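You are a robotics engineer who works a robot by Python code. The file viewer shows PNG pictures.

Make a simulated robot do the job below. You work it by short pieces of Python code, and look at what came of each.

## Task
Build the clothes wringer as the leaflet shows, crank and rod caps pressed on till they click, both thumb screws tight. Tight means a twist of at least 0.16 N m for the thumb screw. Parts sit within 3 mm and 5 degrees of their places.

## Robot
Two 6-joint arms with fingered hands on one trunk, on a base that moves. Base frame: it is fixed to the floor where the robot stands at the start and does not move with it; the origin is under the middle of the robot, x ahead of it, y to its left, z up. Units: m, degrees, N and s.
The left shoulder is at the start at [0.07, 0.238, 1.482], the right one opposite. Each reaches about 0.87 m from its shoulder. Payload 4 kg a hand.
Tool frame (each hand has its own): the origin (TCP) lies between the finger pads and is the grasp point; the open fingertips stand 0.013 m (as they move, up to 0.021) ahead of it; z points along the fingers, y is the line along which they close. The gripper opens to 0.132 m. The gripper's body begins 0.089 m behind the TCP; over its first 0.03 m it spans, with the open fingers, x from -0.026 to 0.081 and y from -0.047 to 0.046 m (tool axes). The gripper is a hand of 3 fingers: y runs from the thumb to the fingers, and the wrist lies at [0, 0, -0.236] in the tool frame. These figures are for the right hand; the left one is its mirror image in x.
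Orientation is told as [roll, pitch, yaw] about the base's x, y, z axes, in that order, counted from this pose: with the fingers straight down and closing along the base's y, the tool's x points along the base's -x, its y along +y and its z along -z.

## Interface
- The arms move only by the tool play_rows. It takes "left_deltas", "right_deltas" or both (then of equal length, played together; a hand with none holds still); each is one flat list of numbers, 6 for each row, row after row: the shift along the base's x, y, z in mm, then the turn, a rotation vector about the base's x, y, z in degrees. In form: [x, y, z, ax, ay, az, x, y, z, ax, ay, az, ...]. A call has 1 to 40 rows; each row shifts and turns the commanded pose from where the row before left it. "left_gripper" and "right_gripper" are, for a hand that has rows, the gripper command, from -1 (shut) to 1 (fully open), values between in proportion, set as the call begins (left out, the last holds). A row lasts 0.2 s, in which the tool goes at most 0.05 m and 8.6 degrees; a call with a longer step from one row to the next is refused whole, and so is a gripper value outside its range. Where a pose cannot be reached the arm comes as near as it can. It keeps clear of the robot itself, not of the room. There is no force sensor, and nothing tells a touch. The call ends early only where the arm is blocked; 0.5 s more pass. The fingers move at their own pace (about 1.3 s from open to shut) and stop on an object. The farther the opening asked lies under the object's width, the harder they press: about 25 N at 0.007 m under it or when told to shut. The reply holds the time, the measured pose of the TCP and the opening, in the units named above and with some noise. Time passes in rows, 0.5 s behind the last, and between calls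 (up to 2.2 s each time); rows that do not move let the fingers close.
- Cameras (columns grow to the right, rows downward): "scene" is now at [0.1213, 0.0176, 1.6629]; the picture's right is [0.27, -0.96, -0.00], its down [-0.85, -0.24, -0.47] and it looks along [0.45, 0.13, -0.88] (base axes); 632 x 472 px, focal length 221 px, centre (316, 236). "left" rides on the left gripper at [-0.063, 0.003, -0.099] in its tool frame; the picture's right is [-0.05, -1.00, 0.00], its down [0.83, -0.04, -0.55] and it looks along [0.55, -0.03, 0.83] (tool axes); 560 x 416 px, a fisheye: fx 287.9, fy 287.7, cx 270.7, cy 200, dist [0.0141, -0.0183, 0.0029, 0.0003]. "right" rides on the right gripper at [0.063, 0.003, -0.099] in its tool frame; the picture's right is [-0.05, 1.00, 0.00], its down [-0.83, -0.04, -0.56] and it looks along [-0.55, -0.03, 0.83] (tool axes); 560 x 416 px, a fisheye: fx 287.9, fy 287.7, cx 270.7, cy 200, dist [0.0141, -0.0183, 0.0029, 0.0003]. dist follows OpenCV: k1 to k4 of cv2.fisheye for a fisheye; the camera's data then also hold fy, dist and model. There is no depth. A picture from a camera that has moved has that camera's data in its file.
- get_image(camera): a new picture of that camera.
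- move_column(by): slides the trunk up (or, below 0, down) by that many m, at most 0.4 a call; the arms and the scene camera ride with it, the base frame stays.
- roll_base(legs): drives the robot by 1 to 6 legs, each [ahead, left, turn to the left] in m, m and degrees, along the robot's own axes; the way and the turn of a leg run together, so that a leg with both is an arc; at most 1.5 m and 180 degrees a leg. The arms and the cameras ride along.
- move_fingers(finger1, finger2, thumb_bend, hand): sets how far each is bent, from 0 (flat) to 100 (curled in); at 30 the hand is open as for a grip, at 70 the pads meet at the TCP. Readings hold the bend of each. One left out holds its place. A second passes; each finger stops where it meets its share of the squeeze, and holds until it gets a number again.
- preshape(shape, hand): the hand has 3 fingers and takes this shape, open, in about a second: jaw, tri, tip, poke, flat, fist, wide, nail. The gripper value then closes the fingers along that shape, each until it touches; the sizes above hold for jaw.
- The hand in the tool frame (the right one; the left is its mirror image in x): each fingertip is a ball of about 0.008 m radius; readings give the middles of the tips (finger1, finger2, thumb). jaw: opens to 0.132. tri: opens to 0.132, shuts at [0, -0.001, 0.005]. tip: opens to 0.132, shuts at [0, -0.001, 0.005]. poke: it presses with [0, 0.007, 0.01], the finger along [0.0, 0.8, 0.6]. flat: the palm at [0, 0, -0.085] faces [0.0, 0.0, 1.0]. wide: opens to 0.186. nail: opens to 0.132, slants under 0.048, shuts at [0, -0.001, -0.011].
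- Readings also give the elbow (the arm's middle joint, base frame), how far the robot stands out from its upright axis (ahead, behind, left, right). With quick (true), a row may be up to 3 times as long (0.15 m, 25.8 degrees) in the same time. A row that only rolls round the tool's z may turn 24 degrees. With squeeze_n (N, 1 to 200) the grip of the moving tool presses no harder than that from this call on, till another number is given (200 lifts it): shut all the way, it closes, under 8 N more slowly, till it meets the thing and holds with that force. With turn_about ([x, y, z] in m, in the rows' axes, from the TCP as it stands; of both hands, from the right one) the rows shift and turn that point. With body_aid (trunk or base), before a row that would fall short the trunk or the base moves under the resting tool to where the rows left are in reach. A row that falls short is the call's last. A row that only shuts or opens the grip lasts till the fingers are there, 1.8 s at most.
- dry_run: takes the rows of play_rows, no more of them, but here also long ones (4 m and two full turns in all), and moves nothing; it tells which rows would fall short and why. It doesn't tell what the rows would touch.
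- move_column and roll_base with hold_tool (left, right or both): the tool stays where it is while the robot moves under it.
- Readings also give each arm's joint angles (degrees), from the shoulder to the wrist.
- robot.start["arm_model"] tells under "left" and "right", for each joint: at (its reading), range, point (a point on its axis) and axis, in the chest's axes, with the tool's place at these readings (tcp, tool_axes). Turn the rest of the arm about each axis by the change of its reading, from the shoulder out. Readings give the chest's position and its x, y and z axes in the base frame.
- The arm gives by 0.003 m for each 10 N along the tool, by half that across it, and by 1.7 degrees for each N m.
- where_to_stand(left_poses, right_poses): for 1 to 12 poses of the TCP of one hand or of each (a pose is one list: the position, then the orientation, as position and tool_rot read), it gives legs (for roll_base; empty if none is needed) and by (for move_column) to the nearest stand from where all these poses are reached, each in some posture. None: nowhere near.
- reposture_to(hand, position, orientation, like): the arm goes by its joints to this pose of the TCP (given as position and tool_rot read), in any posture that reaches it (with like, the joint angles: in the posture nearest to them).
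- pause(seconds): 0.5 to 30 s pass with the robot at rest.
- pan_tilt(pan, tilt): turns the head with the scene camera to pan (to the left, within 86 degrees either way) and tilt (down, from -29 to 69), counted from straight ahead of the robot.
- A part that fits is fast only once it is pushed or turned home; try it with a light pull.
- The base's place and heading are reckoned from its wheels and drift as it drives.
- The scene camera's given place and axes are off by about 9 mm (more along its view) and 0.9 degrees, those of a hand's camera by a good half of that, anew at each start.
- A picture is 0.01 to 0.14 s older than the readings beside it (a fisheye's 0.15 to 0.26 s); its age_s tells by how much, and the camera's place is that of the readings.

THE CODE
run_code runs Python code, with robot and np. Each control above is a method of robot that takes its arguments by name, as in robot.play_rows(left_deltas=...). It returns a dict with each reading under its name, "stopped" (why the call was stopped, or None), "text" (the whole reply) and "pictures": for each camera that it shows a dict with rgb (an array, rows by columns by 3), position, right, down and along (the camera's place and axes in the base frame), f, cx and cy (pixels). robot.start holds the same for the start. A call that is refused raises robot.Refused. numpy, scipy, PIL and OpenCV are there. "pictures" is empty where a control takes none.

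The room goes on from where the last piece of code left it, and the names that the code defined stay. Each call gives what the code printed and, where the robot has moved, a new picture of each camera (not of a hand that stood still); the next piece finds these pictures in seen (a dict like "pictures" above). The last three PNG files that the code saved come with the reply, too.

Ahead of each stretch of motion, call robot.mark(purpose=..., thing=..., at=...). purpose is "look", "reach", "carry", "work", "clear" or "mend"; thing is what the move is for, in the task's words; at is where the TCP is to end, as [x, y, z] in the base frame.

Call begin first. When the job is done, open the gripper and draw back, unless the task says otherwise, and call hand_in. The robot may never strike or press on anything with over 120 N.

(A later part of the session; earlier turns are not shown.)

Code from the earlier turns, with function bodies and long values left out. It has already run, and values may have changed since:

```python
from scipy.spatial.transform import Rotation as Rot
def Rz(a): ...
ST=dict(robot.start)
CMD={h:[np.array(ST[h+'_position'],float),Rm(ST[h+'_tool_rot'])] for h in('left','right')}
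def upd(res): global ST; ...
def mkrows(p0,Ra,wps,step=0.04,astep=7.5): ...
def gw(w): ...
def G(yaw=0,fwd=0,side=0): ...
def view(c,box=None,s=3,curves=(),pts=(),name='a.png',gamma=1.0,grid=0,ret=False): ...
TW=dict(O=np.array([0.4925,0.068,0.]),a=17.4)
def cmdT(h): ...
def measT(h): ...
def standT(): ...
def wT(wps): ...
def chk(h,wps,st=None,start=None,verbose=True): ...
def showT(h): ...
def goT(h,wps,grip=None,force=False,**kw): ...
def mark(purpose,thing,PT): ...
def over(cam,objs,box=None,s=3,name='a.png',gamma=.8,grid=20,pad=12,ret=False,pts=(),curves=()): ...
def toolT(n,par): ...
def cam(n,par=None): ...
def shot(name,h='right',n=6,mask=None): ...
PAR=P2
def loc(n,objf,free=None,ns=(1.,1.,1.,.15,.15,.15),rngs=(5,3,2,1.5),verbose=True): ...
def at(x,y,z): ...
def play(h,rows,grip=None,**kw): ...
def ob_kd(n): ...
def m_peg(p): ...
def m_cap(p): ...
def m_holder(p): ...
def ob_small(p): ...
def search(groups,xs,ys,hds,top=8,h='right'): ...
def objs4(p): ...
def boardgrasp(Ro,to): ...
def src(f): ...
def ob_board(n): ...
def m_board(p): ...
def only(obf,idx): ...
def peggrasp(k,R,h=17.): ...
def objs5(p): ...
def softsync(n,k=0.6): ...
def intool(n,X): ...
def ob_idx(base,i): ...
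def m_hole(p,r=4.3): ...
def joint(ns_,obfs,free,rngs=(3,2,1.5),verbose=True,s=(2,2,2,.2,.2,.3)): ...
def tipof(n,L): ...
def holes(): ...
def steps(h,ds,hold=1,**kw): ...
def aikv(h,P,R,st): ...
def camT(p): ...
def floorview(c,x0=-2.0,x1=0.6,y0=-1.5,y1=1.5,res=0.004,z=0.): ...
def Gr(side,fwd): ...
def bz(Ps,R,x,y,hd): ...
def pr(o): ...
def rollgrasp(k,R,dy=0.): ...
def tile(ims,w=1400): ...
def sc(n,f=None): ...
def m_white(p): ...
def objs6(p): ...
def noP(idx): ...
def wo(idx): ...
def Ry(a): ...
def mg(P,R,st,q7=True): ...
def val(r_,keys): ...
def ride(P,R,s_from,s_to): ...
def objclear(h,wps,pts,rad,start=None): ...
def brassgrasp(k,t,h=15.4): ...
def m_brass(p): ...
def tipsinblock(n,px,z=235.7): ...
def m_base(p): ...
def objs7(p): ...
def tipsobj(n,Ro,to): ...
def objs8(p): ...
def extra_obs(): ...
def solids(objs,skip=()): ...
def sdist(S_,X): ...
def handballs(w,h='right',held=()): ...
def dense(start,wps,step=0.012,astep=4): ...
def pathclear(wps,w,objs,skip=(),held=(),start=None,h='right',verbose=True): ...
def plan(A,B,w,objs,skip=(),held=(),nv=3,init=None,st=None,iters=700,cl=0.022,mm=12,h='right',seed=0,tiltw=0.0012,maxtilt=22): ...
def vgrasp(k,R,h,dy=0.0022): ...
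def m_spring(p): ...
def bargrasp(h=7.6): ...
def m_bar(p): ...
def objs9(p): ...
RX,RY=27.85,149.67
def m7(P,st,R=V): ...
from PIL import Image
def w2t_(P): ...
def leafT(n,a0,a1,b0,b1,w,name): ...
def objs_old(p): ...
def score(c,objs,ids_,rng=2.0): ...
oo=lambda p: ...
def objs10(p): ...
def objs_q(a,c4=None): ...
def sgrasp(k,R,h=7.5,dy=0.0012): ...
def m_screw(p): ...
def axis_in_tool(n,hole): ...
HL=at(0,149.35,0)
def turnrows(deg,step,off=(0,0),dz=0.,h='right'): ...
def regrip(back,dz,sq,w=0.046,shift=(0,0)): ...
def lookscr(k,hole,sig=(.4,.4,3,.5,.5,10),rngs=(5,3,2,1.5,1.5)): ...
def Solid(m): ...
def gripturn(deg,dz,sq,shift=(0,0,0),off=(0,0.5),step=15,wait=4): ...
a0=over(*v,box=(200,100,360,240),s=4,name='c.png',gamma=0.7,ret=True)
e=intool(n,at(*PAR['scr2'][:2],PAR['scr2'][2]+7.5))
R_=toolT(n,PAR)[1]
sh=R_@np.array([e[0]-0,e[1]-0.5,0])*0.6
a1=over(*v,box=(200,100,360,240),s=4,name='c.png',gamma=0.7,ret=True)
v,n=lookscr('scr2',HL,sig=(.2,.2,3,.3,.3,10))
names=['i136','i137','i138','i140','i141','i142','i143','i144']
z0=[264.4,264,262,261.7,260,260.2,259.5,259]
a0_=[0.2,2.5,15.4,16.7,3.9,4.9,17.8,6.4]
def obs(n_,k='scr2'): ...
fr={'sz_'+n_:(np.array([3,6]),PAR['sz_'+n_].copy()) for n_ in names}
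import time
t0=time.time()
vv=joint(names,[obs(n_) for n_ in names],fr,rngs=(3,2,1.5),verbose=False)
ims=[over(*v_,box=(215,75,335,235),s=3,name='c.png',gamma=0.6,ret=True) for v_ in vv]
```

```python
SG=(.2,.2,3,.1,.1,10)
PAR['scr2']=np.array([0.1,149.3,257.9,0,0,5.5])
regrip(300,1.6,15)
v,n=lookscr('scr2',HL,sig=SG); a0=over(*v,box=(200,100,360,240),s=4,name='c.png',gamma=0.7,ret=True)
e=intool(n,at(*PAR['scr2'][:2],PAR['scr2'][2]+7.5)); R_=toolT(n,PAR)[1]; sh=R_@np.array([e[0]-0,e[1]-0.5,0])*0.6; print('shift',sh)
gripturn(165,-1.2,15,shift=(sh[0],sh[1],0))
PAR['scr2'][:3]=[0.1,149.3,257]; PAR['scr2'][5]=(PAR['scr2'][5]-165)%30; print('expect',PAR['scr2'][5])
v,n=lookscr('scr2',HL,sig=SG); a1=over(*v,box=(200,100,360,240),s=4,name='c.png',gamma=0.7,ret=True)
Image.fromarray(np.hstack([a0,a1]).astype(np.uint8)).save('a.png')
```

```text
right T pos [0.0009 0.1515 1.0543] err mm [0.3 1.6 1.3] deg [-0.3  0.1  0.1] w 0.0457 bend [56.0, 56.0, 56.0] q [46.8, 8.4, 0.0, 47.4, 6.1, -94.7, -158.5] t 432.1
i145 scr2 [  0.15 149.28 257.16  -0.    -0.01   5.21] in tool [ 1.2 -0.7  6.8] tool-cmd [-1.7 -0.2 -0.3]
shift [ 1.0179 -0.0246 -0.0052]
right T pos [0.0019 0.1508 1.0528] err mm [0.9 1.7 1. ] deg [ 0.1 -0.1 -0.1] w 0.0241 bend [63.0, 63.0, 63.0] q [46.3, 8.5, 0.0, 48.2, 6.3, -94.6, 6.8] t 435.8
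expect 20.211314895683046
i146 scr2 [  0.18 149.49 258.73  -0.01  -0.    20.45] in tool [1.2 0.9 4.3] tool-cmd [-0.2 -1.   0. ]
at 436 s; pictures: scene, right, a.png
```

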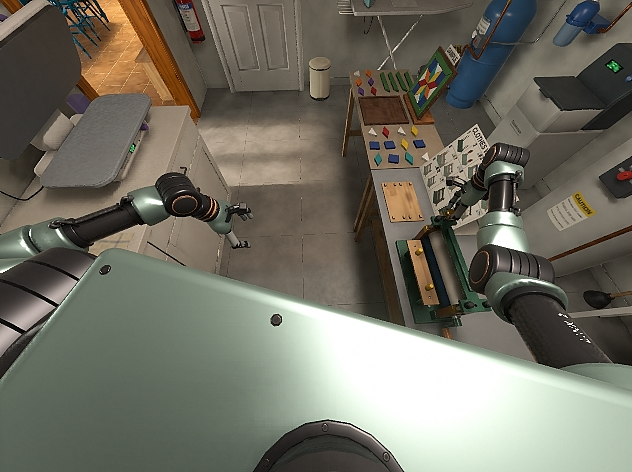

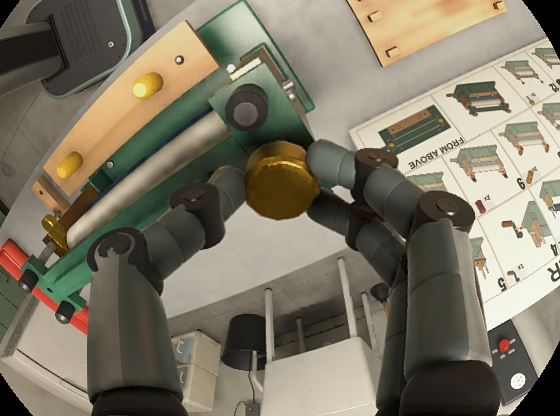

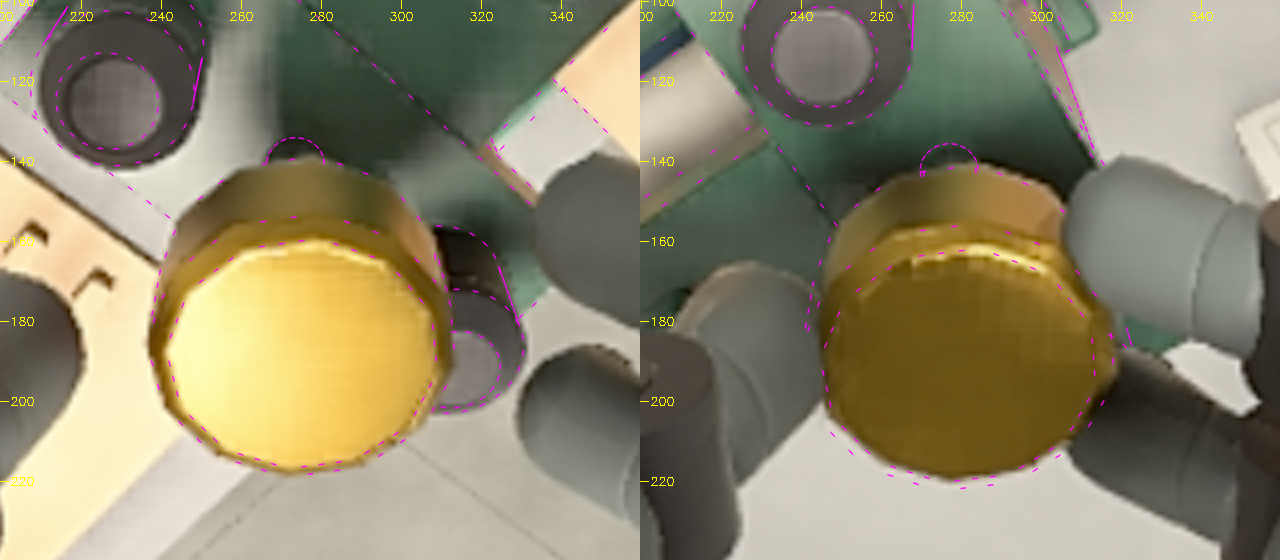

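```python
play('right',turnrows(135,15,off=(0,0.5),dz=-1.0)+[[0]*6]*2); showT('right')
PAR['scr2'][:3]=[0.1,149.3,255]; PAR['scr2'][5]=(PAR['scr2'][5]-135)%30; print('expect',PAR['scr2'][5])
v,n=lookscr('scr2',HL,sig=SG); over(*v,box=(200,70,360,240),s=5,name='a.png',gamma=0.6)
ims=[view(cam(n_,PAR),box=(190,80,350,235),s=4,gamma=0.6,ret=True,name='c.png',grid=10) for n_ in ('i142','i145')]
Image.fromarray(np.hstack(ims).astype(np.uint8)).save('b.png')
```

```text
right T pos [0.002  0.1533 1.0507] err mm [ 0.9  3.3 -0.1] deg [ 0.1 -0.3 -0.3] w 0.0238 bend [63.0, 63.0, 63.0] q [46.6, 8.4, 0.0, 47.4, 6.1, -93.9, 141.9] t 438.1
expect 5.448436833443552
i147 scr2 [  0.2  149.25 253.88  -0.     0.     0.73] in tool [-0.3  1.1  6.5] tool-cmd [-0.9  0.4 -1.7]
at 438 s; pictures: scene, right, a.png, b.png
```

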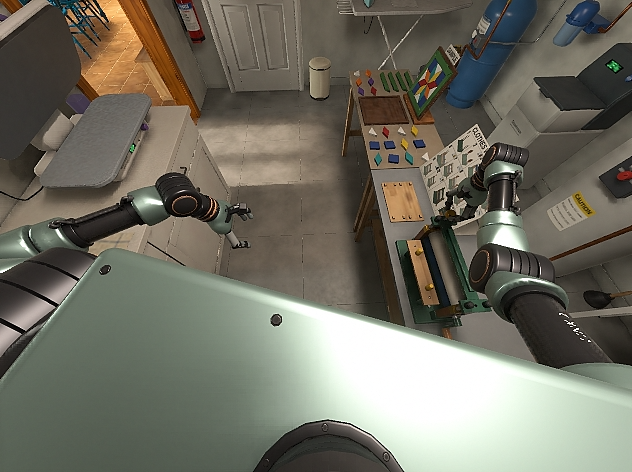

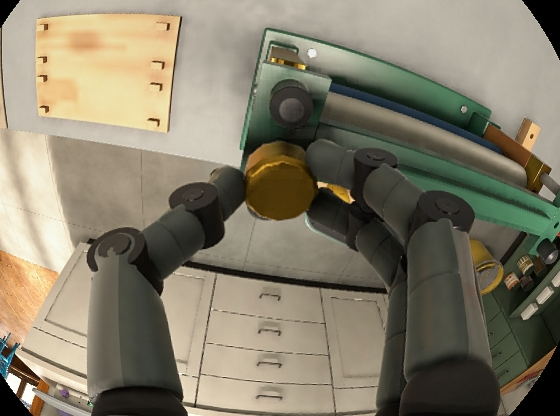

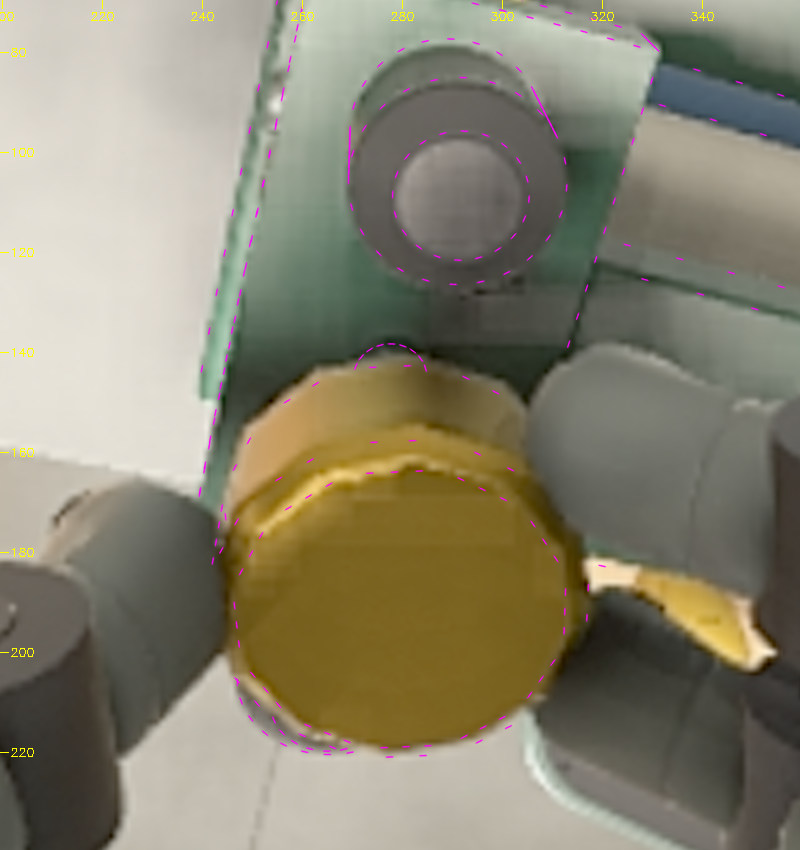

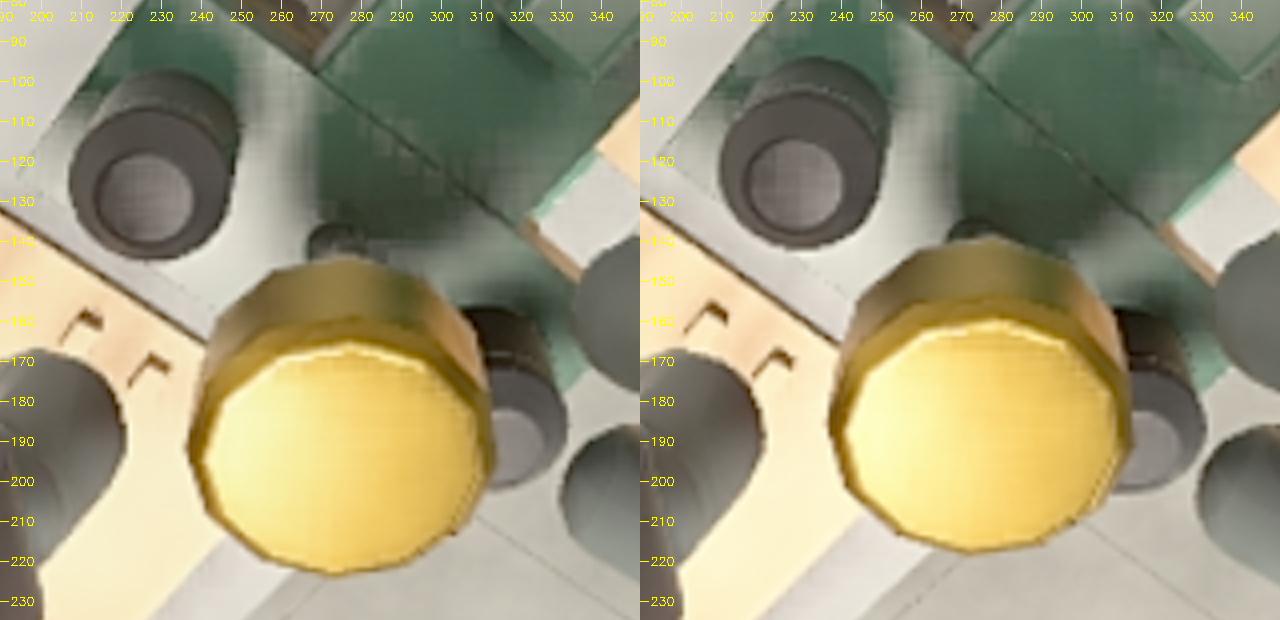

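```python
def regrip(back,dz,sq=None,w=0.046,shift=(0,0),hold=1):
    up=Rz(TW['a'])@np.array([shift[0],shift[1],dz])
    rows=[[*(up*0.6),0,0,0],[0]*6,[0]*6]
    r2=turnrows(-back,23.5); r2[0][:3]=list(np.array(r2[0][:3])+up*0.4)
    play('right',rows+r2+[[0]*6]*hold,grip=gw(w)); showT('right')
PAR['scr2']=np.array([0.1,149.3,255.1,0,0,5.0])
regrip(300,-1.0)
v,n=lookscr('scr2',HL,sig=SG); a0=over(*v,box=(200,100,360,240),s=4,name='c.png',gamma=0.7,ret=True)
e=intool(n,at(*PAR['scr2'][:2],PAR['scr2'][2]+7.5)); R_=toolT(n,PAR)[1]; sh=R_@np.array([e[0]-0,e[1]-0.5,0])*0.6; print('shift',sh)
gripturn(165,-1.2,15,shift=(sh[0],sh[1],0),wait=3)
PAR['scr2'][:3]=[0.1,149.3,255]; PAR['scr2'][5]=(PAR['scr2'][5]-165)%30; print('expect',PAR['scr2'][5])
v,n=lookscr('scr2',HL,sig=SG); a1=over(*v,box=(200,100,360,240),s=4,name='c.png',gamma=0.7,ret=True)
Image.fromarray(np.hstack([a0,a1]).astype(np.uint8)).save('a.png')
```

```text
right T pos [0.0013 0.1514 1.0517] err mm [0.2 1.4 1.9] deg [-0.3 -0.2  0.2] w 0.0471 bend [56.0, 56.0, 56.0] q [46.8, 8.3, 0.0, 46.9, 5.9, -94.1, -158.7] t 442.6
i148 scr2 [  0.01 149.31 255.    -0.01  -0.01   8.74] in tool [ 0.1 -0.2  6. ] tool-cmd [-1.3 -0.7 -0.1]
shift [ 0.3504  0.2392 -0.0022]
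right T pos [0.001  0.1531 1.0503] err mm [0.2 3.7 1.7] deg [ 0.4 -0.1 -0.1] w 0.0249 bend [64.0, 63.0, 62.0] q [46.1, 8.4, 0.0, 47.9, 6.5, -93.8, 6.8] t 447.0
expect 23.73648279005627
i149 scr2 [  0.23 149.53 255.13  -0.03  -0.01  21.64] in tool [-0.6 -0.3  5. ] tool-cmd [-0.9  0.6  0.3]
at 447 s; pictures: scene, right, a.png
```

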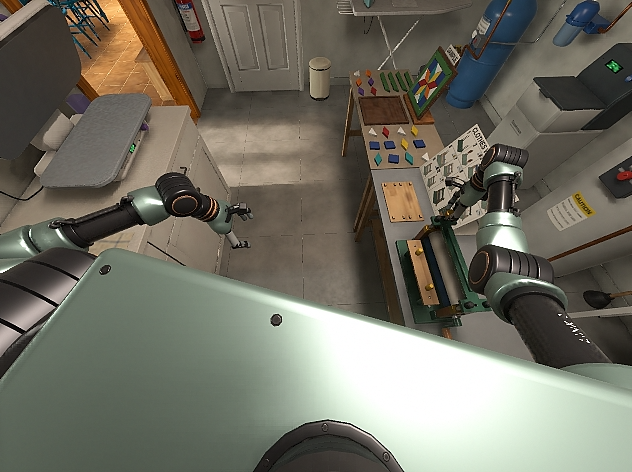

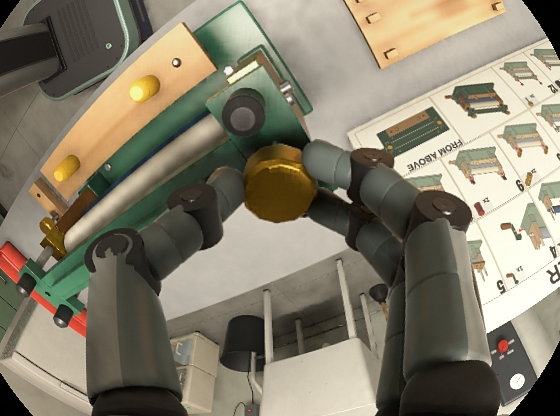

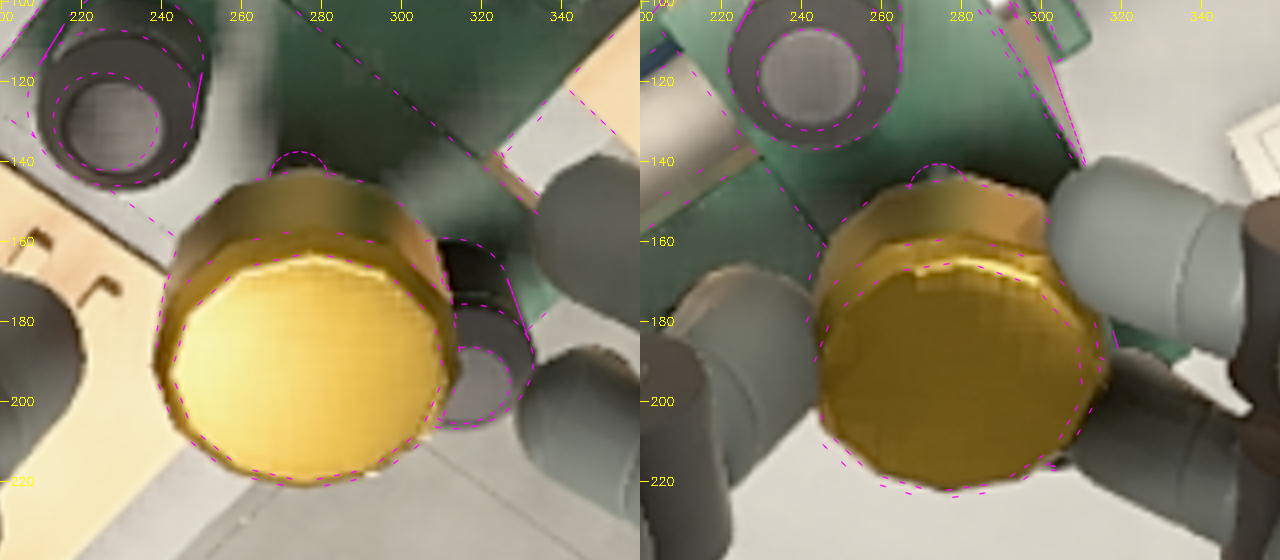

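```python
def group(names,z0,a0_):
    for n_,z,a in zip(names,z0,a0_): PAR['sz_'+n_]=np.array([z,a])
    PAR['cap1']=np.array([-RX,RY,223,0,0,0.]); PAR['cap2']=np.array([RX,RY,223,0,0,0.]); PAR['tb']=np.array([0,-0.35,210.3,0,0,0.]); PAR['sxy']=np.array([0,149.3,0,0])
    fr={'sz_'+n_:(np.array([3,6]),PAR['sz_'+n_].copy()) for n_ in names}
    fr.update({'sxy':(np.array([1,1,0,0]),PAR['sxy'].copy()),'cap1':(np.array([1.5,1.5,2,0,0,0]),PAR['cap1'].copy()),'cap2':(np.array([1.5,1.5,2,0,0,0]),PAR['cap2'].copy()),'tb':(np.array([.7,.7,1.2,.3,.3,.15]),PAR['tb'].copy())})
    vv=joint(names,[obs(n_) for n_ in names],fr,rngs=(4,3,2,1.5),verbose=False,s=(2,2,2,.3,.3,1.5))
    for k in fr: print('  ',k,np.round(PAR[k],2))
    print([np.round(PAR['n_'+n_],1) for n_ in names])
    return [over(*v_,box=(195,70,345,235),s=3,name='c.png',gamma=0.6,ret=True) for v_ in vv]
i1=group(['i142','i143','i144'],[260,259,258],[5,19,5])
i2=group(['i147','i148','i149'],[255,255,254],[5,6,21])
Image.fromarray(np.vstack([np.hstack(i1),np.hstack([i2[1],i2[2],i2[0]])]).astype(np.uint8)).save('a.png')
```

```text
sz_i142 [259.84   4.72]
   sz_i143 [258.38  17.87]
   sz_i144 [257.25   6.52]
   sxy [  0.68 148.97   0.     0.  ]
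   cap1 [-27.87 149.92 221.83   0.     0.     0.  ]
   cap2 [ 28.62 149.86 222.54   0.     0.     0.  ]
   tb [ -0.04  -0.55 210.14  -0.11  -0.01  -0.25]
[array([-1.8, -3.1, -1. ,  0.2,  0.1, -4. ]), array([-1.3, -2.2, -1.2, -0. , -0. ,  0.1]), array([-1.3, -2.8, -2.4, -0.1,  0.5,  0.4])]
   sz_i147 [253.88   5.58]
   sz_i148 [254.49   8.29]
   sz_i149 [254.49  21.36]
   sxy [  0.86 149.25   0.     0.  ]
   cap1 [-27.9  149.8  221.83   0.     0.     0.  ]
   cap2 [ 28.38 150.09 222.21   0.     0.     0.  ]
   tb [  0.16  -0.23 209.89  -0.15   0.03  -0.34]
[array([-1.2, -2.2, -1.2, -0.2,  0.5,  0.8]), array([-0.9, -2.7, -2. ,  0.2,  0.4, -2.5]), array([-1. , -3.3, -0.3, -0. , -0.1,  0.4])]
at 447 s; pictures: a.png
```

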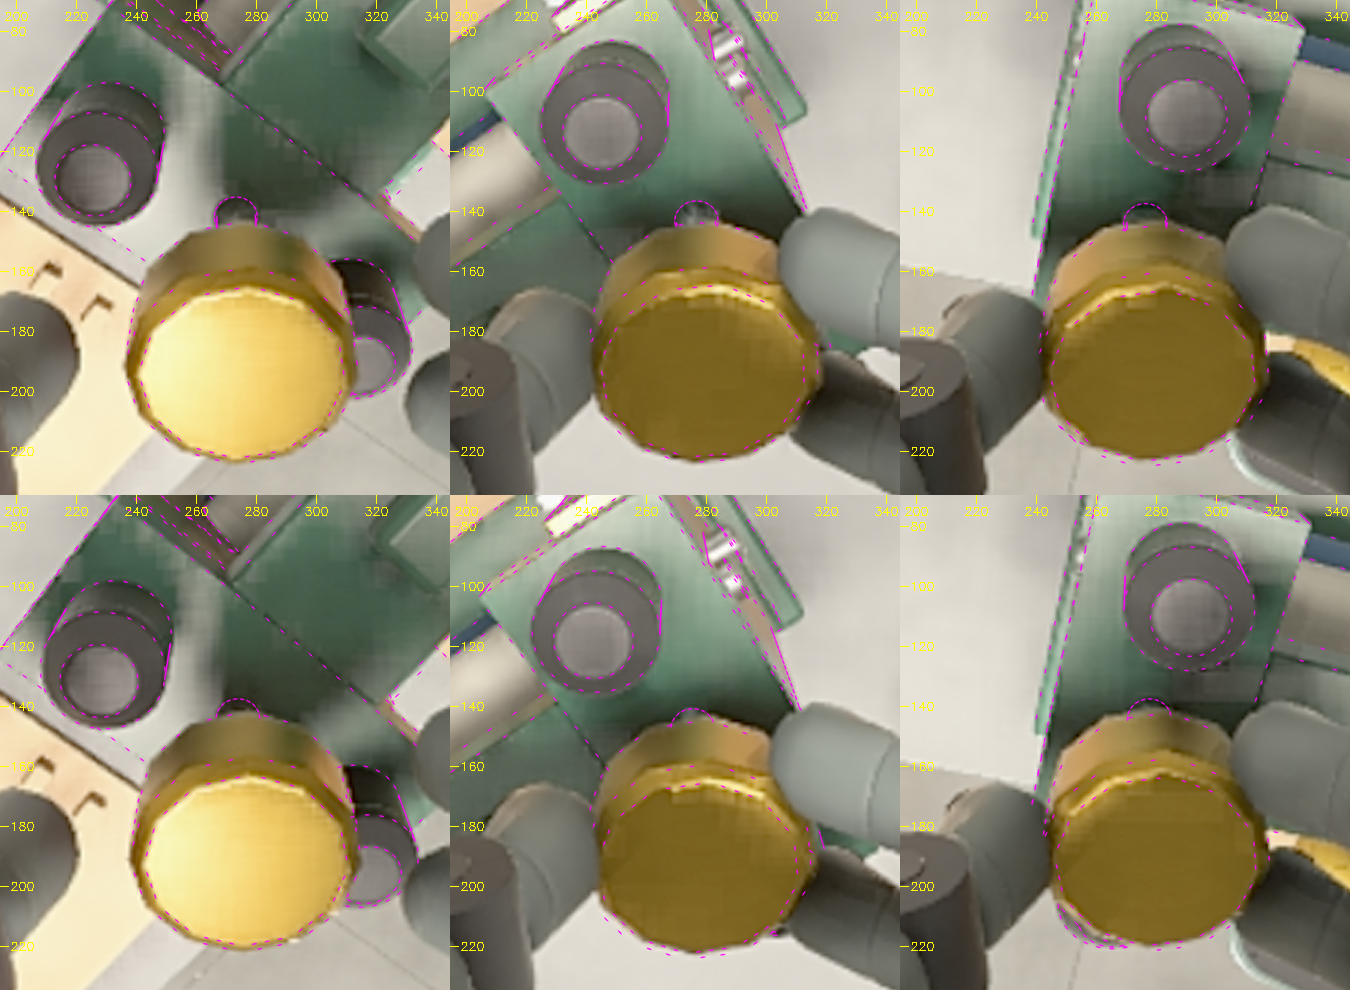

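```python
PAR['cap1']=np.array([-27.9,149.85,222,0,0,0.]); PAR['cap2']=np.array([28.4,150,222.3,0,0,0.]); PAR['tb']=np.array([0.05,-0.4,210.1,-0.08,0,-0.25])
def anglescan(n,k):
    i={'scr1':12,'scr2':13}[k]; sc_=[]; c=cam(n,PAR)
    for a in range(0,30,2):
        q=dict(PAR); q[k]=PAR[k].copy(); q[k][5]=a; sc_.append(score(c,objs10(q),[i]))
    return np.round(np.array(sc_)*100).astype(int)
play('right',turnrows(45,15,off=(0,0.3),dz=0)+[[0]*6]*2); showT('right')
PAR['scr2']=np.array([0.6,149.3,254,0,0,14]); print('expect 6.4 if it follows, 21.4 if it stands')
v,n=lookscr('scr2',HL,sig=(.4,.4,3,.1,.1,15)); print(anglescan(n,'scr2'))
ims=[view(cam(n_,PAR),box=(225,125,335,235),s=6,gamma=0.6,ret=True,name='c.png',grid=10) for n_ in ('i149',n)]
Image.fromarray(np.hstack(ims).astype(np.uint8)).save('b.png')
```

```text
right T pos [0.0016 0.1533 1.05  ] err mm [0.9 3.7 1.4] deg [ 0.2  0.1 -0.2] w 0.0249 bend [64.0, 63.0, 62.0] q [46.5, 8.4, 0.0, 47.3, 6.4, -93.8, 51.8] t 448.1
expect 6.4 if it follows, 21.4 if it stands
i150 scr2 [  0.73 149.58 254.01  -0.     0.     9.09] in tool [-0.6  0.4  5.3] tool-cmd [-0.5  0.4 -0.5]
[31 34 31 34 34 35 32 31 30 31 27 27 28 29 29]
at 448 s; pictures: scene, right, b.png
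```

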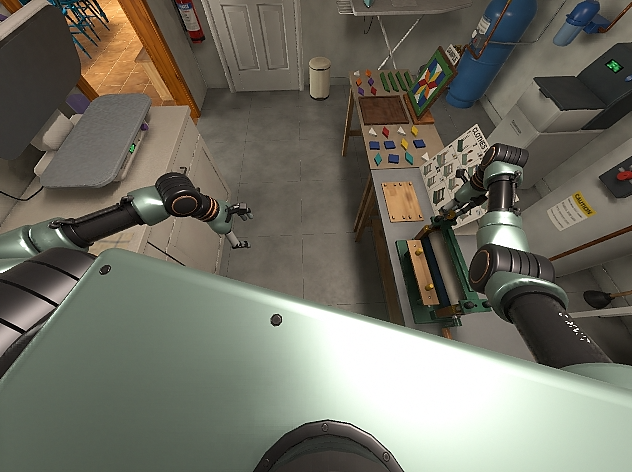

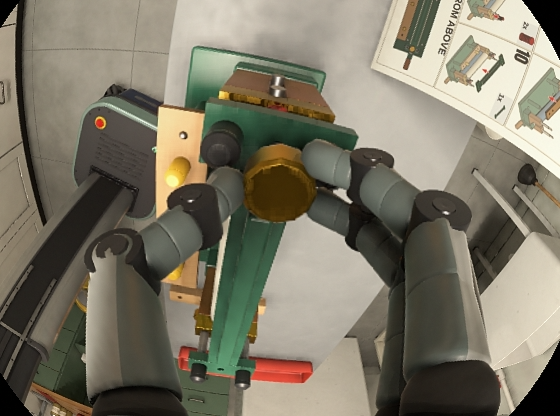

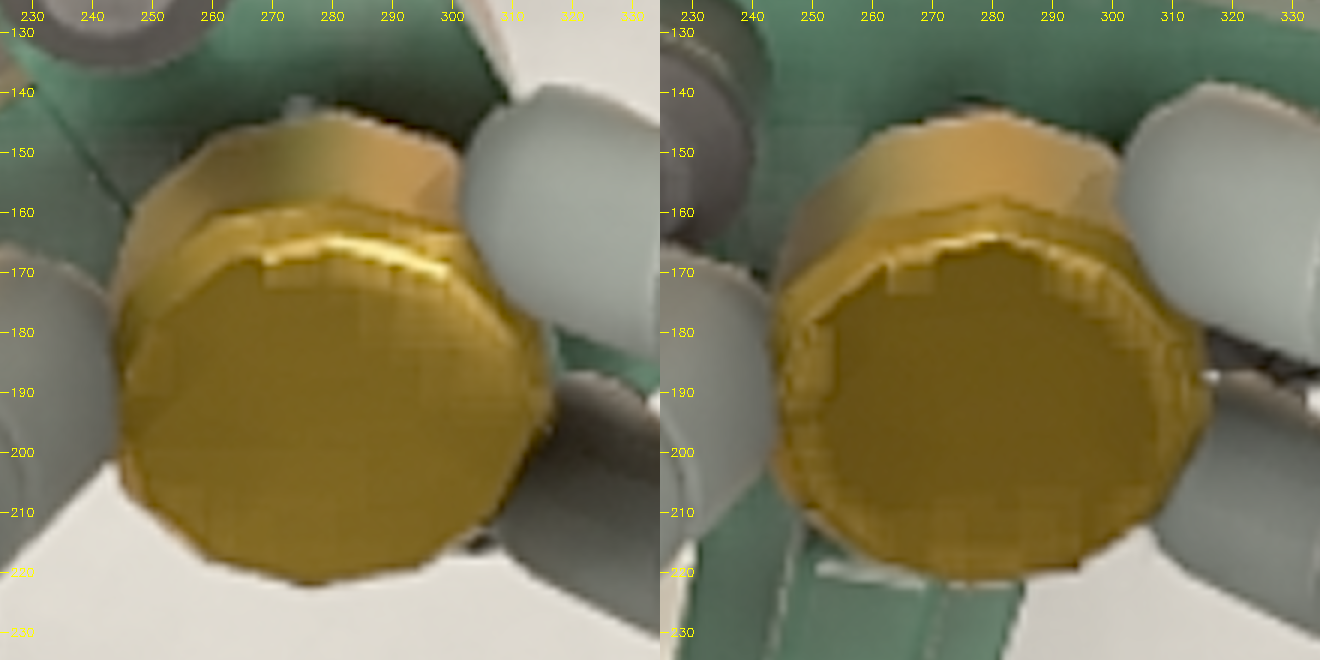

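```python
prev=n
play('right',turnrows(105,15,off=(0,0.3),dz=-0.5)+[[0]*6]*2); showT('right')
a_=PAR['scr2'][5]; PAR['scr2']=np.array([0.6,149.3,253,0,0,(a_-105)%30]); print('expect',(a_-105)%30,'stands',a_)
v,n=lookscr('scr2',HL,sig=(.4,.4,3,.1,.1,15)); print(anglescan(n,'scr2'))
ims=[view(cam(n_,PAR),box=(225,125,335,235),s=6,gamma=0.6,ret=True,name='c.png',grid=10) for n_ in (prev,n)]
Image.fromarray(np.hstack(ims).astype(np.uint8)).save('b.png')
```

```text
right T pos [0.008  0.1528 1.0498] err mm [7.  2.8 1.7] deg [ 0.  -0.3 -0.1] w 0.0226 bend [70.0, 62.0, 63.0] q [47.3, 8.7, 0.0, 46.0, 6.0, -93.4, 156.3] t 450.0
expect 24.086554652766694 stands 9.086554652766697
i151 scr2 [  0.49 149.32 252.34   0.    -0.    35.23] in tool [-7.2  0.6  6.8] tool-cmd [ 6.7 -0.1 -0.3]
[34 35 38 39 38 37 34 32 32 32 34 32 32 33 33]
at 450 s; pictures: scene, right, b.png
```

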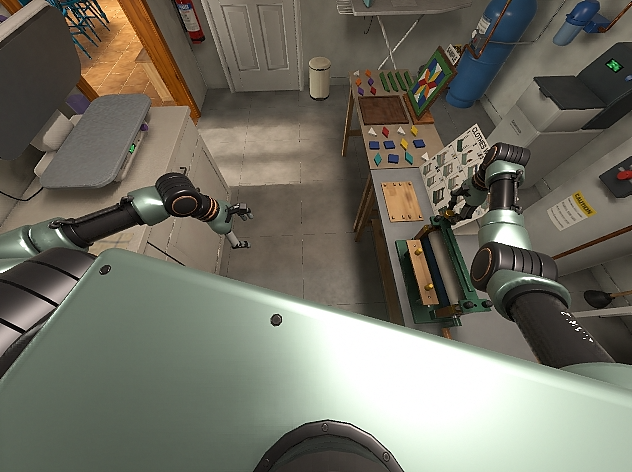

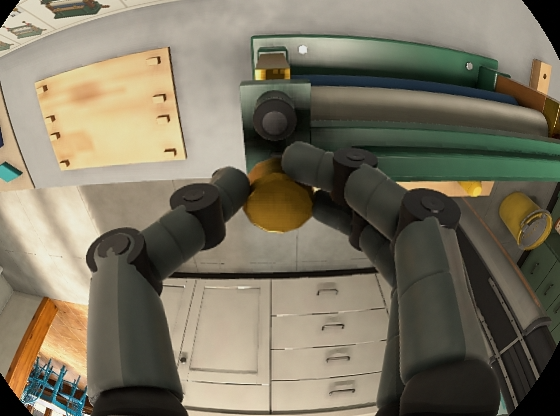

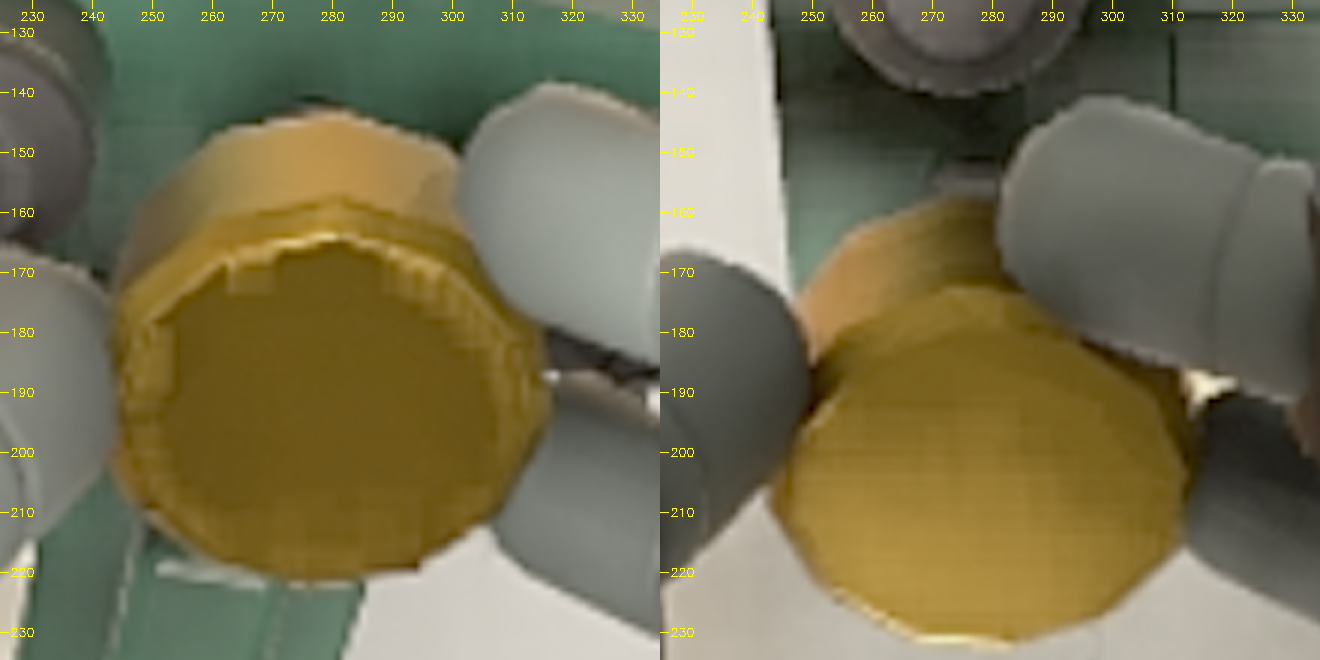

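```python
PAR['scr2']=np.array([0.5,149.3,252.8,0,0,5.2])
regrip(60,0.0,hold=2)
v,n=lookscr('scr2',HL,sig=(.4,.4,3,.1,.1,15)); print(anglescan(n,'scr2')); over(*v,box=(200,70,360,240),s=5,name='a.png',gamma=0.6)
print('hand yaw',np.degrees(np.arctan2(-toolT(n,PAR)[1][1,0],-toolT(n,PAR)[1][0,0])))
```

```text
right T pos [0.003  0.1523 1.0492] err mm [2.  2.3 1.1] deg [-0.2 -0.1 -0. ] w 0.0464 bend [56.0, 56.0, 56.0] q [47.1, 8.5, 0.0, 46.2, 6.2, -93.6, 96.4] t 452.6
i152 scr2 [  0.21 149.7  253.54  -0.01  -0.     5.2 ] in tool [ 0.7 -2.4  4.4] tool-cmd [ 1.  -2.1 -1.4]
[39 40 45 48 47 43 36 37 39 40 38 37 36 38 37]
hand yaw -120.28762011650754
at 453 s; pictures: scene, right, a.png
```

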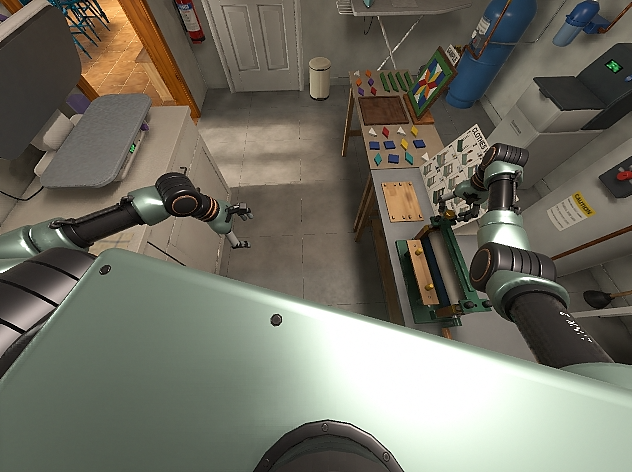

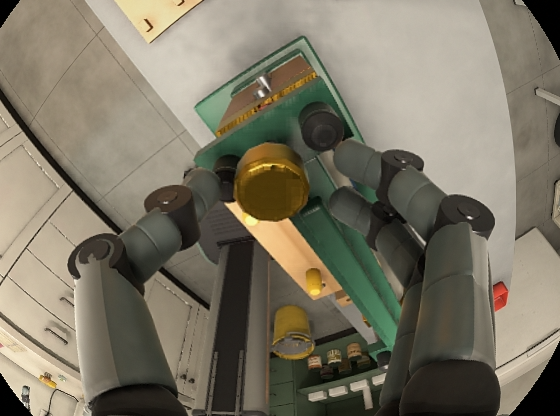

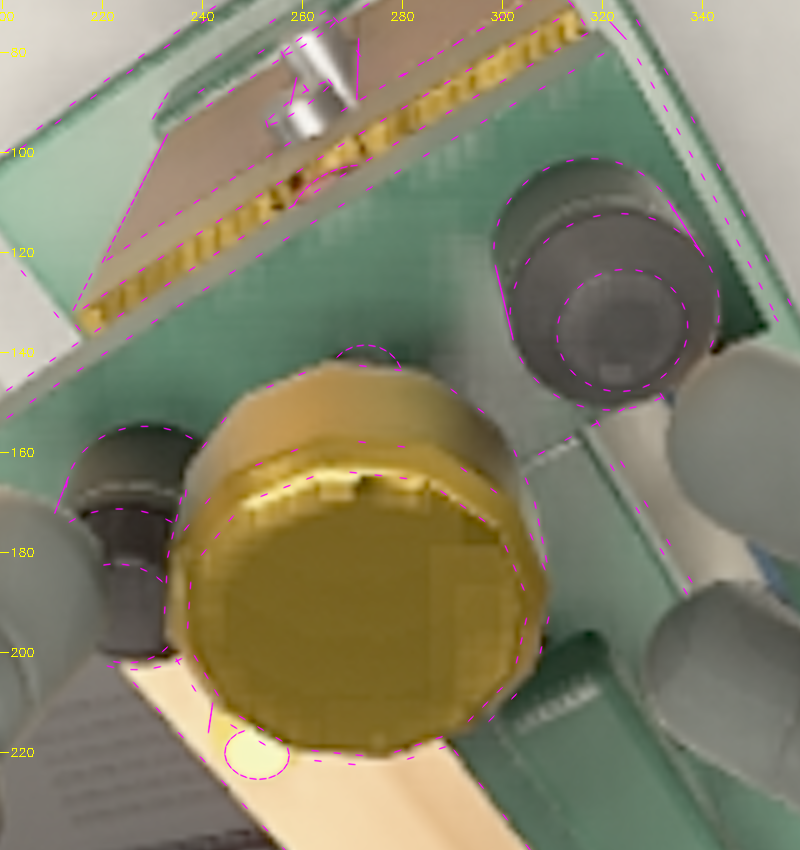

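```python
e=intool(n,at(*PAR['scr2'][:2],PAR['scr2'][2]+7.5)); R_=toolT(n,PAR)[1]; sh=R_@np.array([e[0]-0.2,e[1]-0.5,0])*0.7; print('shift',sh)
def yawerr(k=8):
    o=[];q=[]
    for i in range(k):
        upd(robot.get_image(camera='right')); p_,R=measT('right'); o.append(np.degrees(Rot.from_matrix(R@cmdT('right')[1].T).as_rotvec())); q.append(ST['right_joint angles'])
    print('rot err',np.round(np.mean(o,0),2),'sd',np.round(np.std(o,0),2),'q',np.round(np.mean(q,0),2))
steps('right',[(sh[0],sh[1],0.5)],hold=5,grip=-1,squeeze_n=25)
try: yawerr()
except Exception as ex: print('ye',ex)
v,n1=lookscr('scr2',HL,sig=(.4,.4,3,.1,.1,15)); print(anglescan(n1,'scr2'))
play('right',turnrows(20,5,off=(0,0.3))+[[0]*6]*1); showT('right')
try: yawerr()
except Exception as ex: print('ye',ex)
v,n=lookscr('scr2',HL,sig=(.4,.4,3,.1,.1,15)); print(anglescan(n,'scr2'))
ims=[view(cam(n_,PAR),box=(225,125,335,235),s=6,gamma=0.6,ret=True,name='c.png',grid=10) for n_ in (n1,n)]
Image.fromarray(np.hstack(ims).astype(np.uint8)).save('b.png')
```

```text
shift [-1.5763  1.3261  0.0141]
right T pos [0.0011 0.1538 1.049 ] err mm [1.7 2.5 0.4] deg [-0.4 -0.1 -0.3] w 0.0242 bend [64.0, 63.0, 62.0] q [46.9, 8.2, 0.0, 46.5, 6.0, -93.8, 96.9] t 454.3
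rot err [-0.36 -0.11 -0.3 ] sd [0. 0. 0.] q [ 46.9   8.2   0.   46.5   6.  -93.8  96.9]
i153 scr2 [ -0.01 149.6  252.36  -0.01  -0.01   3.4 ] in tool [0.5 0.9 5.6] tool-cmd [-0.4 -1.7 -1.9]
[49 49 48 48 48 49 47 45 44 42 44 45 45 44 43]
right T pos [0.0012 0.153  1.0487] err mm [1.7 1.6 0.1] deg [-0.1 -0.1  0.5] w 0.0237 bend [65.0, 63.0, 62.0] q [46.6, 8.2, 0.0, 47.0, 6.0, -93.7, 116.1] t 455.6
rot err [-0.09 -0.09  0.5 ] sd [0. 0. 0.] q [ 46.6   8.2   0.   47.    6.  -93.7 116.1]
i154 scr2 [  0.62 149.4  250.89  -0.01   0.01   1.66] in tool [-0.7  1.   5.8] tool-cmd [ 1.1 -0.8 -3.2]
[39 40 38 37 32 29 31 38 36 32 29 30 34 35 37]
at 456 s; pictures: scene, right, b.png
```

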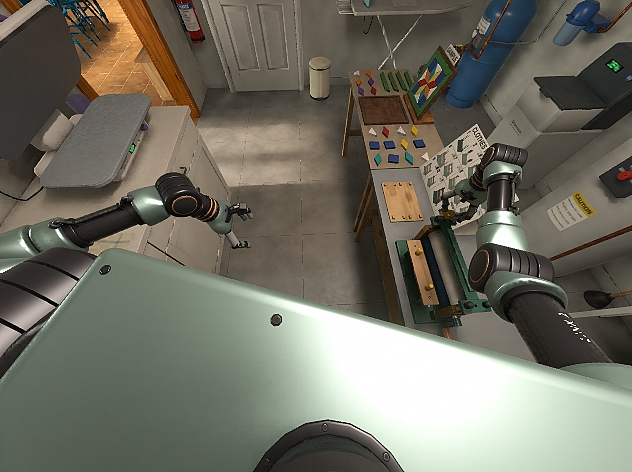

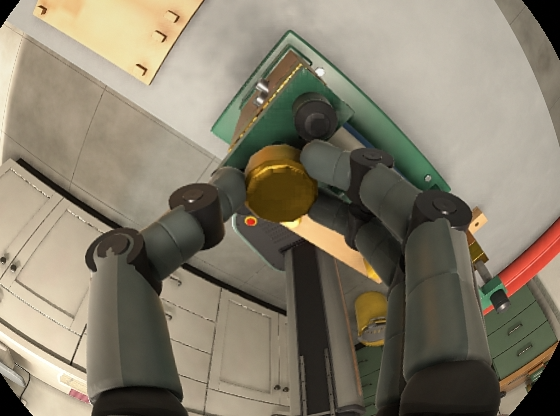

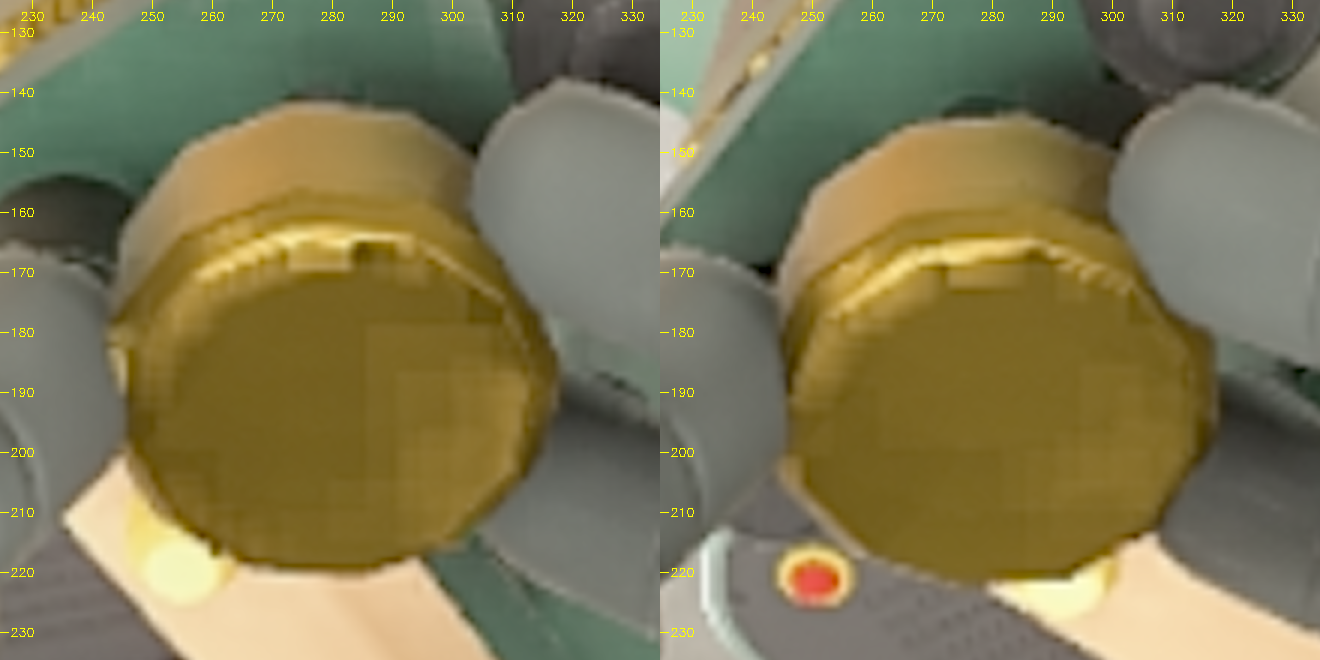

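```python
PAR['scr2']=np.array([0.4,149.5,252.8,0,0,1.7]); st=standT()
for x in (0,-40,-80,-120):
    for z in (300,270,240,200):
        print(' x',x,'z',z,[int(m7(at(x,y,z),st)) for y in (150,100,50,0,-50,-100,-150,-200,-250,-290)])
```

```text
x 0 z 300 [12, 9, 4, 2, 3, 8, 21, -5, -19, -29]
 x 0 z 270 [12, 14, 9, 6, 7, 11, 22, -3, -12, -21]
 x 0 z 240 [11, 15, 14, 11, 11, 14, 23, 16, -5, -13]
 x 0 z 200 [-2, 14, 18, 18, 17, 19, 25, 28, 10, -3]
 x -40 z 300 [9, 7, 2, 0, 0, 3, 15, -2, -18, -31]
 x -40 z 270 [8, 11, 7, 4, 4, 7, 16, 12, -10, -21]
 x -40 z 240 [8, 11, 11, 9, 8, 11, 18, 21, -2, -11]
 x -40 z 200 [8, 10, 13, 15, 15, 16, 21, 27, 19, -1]
 x -80 z 300 [4, 4, 0, -2, -3, -1, 7, 9, -14, -30]
 x -80 z 270 [4, 6, 5, 2, 1, 3, 9, 12, -5, -17]
 x -80 z 240 [4, 6, 9, 7, 6, 7, 12, 17, 11, -7]
 x -80 z 200 [4, 6, 9, 12, 13, 14, 17, 23, 18, 13]
 x -120 z 300 [0, 1, -1, -4, -6, -5, -1, 4, -4, -22]
 x -120 z 270 [0, 1, 3, 0, 0, 0, 3, 8, 3, -8]
 x -120 z 240 [0, 1, 3, 5, 4, 4, 8, 13, 8, 5]
 x -120 z 200 [0, 2, 3, 6, 9, 12, 14, 19, 15, 12]
at 456 s; pictures: none, as the robot has not moved
```

```python
RS=G(135); PS,_=sgrasp('scr1',RS,h=7.5,dy=0.0008); HS_=PS+[0,0,0.028]
wps=[(at(0.5,149,291),G(-140),0.015),(at(5,75,288),G(-60),0.03),(at(10,0,278),G(20),0.03),(at(5,-80,276),G(100),0.03),(at(-15,-145,280),G(135),0.035),(at(-55,-205,255),G(135)),(at(-62,-250,190),G(135)),(at(-50,-283,125),G(135)),(HS_,RS,0.025)]
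m_,cl_,j_=chk('right',wps); d=pathclear(wps[1:],0.048,objs10(PAR),start=wps[0][:2])
rows,_,_=mkrows(*CMD['right'],wT(wps),0.04,22); print(len(rows),robot.dry_run(right_deltas=[float(x) for r_ in rows for x in r_])['text'][:200])
assert d>0.008 and m_>3
mark('clear','thumb screw',wps[0][0])
steps('right',[(0,0,0)],hold=2,grip=gw(0.048))
mark('reach','thumb screw',PS)
goT('right',wps,astep=22,hold=2)
shot('u5'); v=loc('u5',objs10,{'scr1':(np.array([1,1,.3,1,1,3]),PAR['scr1'].copy()),'crankp':(np.array([.1,.1,.1,.1,3,.1]),PAR['crankp'].copy())}); print(intool('u5',at(*PAR['scr1'][:2],PAR['scr1'][2]+7.5)))
over(*v,s=2,name='a.png')
```

```text
rows 48 min margin 6.3 at row 26 [  15.   24.   94.   25. -109.  -58.] end q [ -37.   37.  102.   33.  -63. -145.] rod clearance 0.117 max joint step 9
clearance 7.5 mm: ball 19 vs obj 17 at [ -43. -187.  263.]
24 every row is in reach
right fingertips at the last pose, as now bent (base frame): [[0.535, -0.25, 0.866], [0.512, -0.241, 0.865], [0.542, -0.212, 0.866]]
Traceback (most recent call last):
  File "code323", line 5, in <module>
    assert d>0.008 and m_>3
           ^^^^^^^^^^^^^^^^
AssertionError
at 456 s; pictures: scene
```

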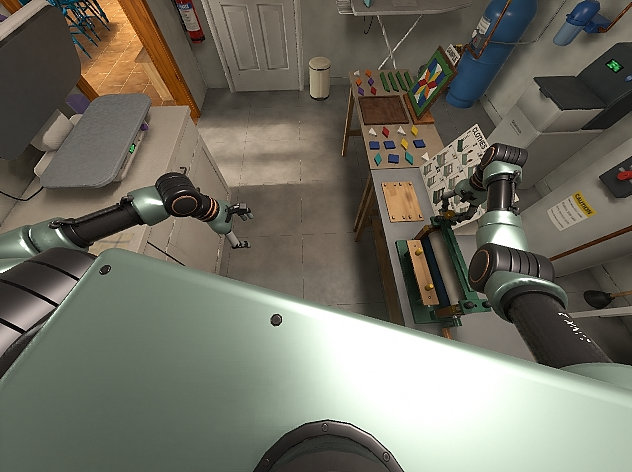

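```python
A=(at(-12,-135,281),G(135))
w2=plan(A,(HS_,RS),0.048,objs10(PAR),nv=3,init=[(-60,-195,272),(-75,-245,200),(-55,-280,125)],iters=500,mm=8,maxtilt=8,cl=0.024)
wps=[(at(0.5,149,294),G(-140),0.015),(at(5,75,290),G(-60),0.03),(at(10,0,278),G(20),0.03),(at(5,-75,277),G(100),0.03),(A[0],A[1],0.035)]
rows1,p_,R_=mkrows(*CMD['right'],wT(wps),0.04,22); rows2,_,_=mkrows(p_,R_,wT(w2[:-1]+[(HS_,RS,0.025)]),0.04,7.5)
m_,cl_,j_=chk('right',wps+w2); d=pathclear(wps[1:]+w2,0.048,objs10(PAR),start=wps[0][:2])
assert d>0.011 and m_>3
mark('clear','thumb screw',wps[0][0])
steps('right',[(0,0,0)],hold=2,grip=gw(0.048))
mark('reach','thumb screw',PS)
play('right',rows1+rows2+[[0]*6]*2); showT('right')
shot('u5'); v=loc('u5',objs10,{'scr1':(np.array([1,1,.3,1,1,3]),PAR['scr1'].copy()),'crankp':(np.array([.1,.1,.1,.1,3,.1]),PAR['crankp'].copy())}); print(intool('u5',at(*PAR['scr1'][:2],PAR['scr1'][2]+7.5)))
over(*v,s=2,name='a.png')
```

```text
cost 0.43 length 0.277 turn 6 clear 0.0193 margin 11.3
[[ -24. -197.  275.   -2.    0.    0.]
 [ -32. -250.  204.    1.   -0.    0.]
 [ -34. -281.  132.    0.    0.   -1.]]
rows 49 min margin 6.2 at row 26 [  16.   24.   93.   25. -109.  -59.] end q [ -37.   37.  102.   33.  -63. -145.] rod clearance 0.117 max joint step 12
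clearance 15.2 mm: ball 19 vs obj 13 at [  1. 135. 293.]
right T pos [-0.0008  0.1523  1.0497] err mm [-0.3  0.9  1.1] deg [ 0.  -0.1 -0. ] w 0.0473 bend [56.0, 56.0, 56.0] q [46.6, 8.2, 0.0, 47.1, 6.0, -93.9, 116.7] t 457.1
Traceback (most recent call last):
  File "code324", line 10, in <module>
    play('right',rows1+rows2+[[0]*6]*2); showT('right')
    ~~~~^^^^^^^^^^^^^^^^^^^^^^^^^^^^^^^
  File "code76", line 12, in play
    res=upd(robot.play_rows(**a,**kw))
            ~~~~~~~~~~~~~~~^^^^^^^^^^
Refused: row 3 steps farther than a row can; nothing moved
at 457 s; pictures: scene, right
```

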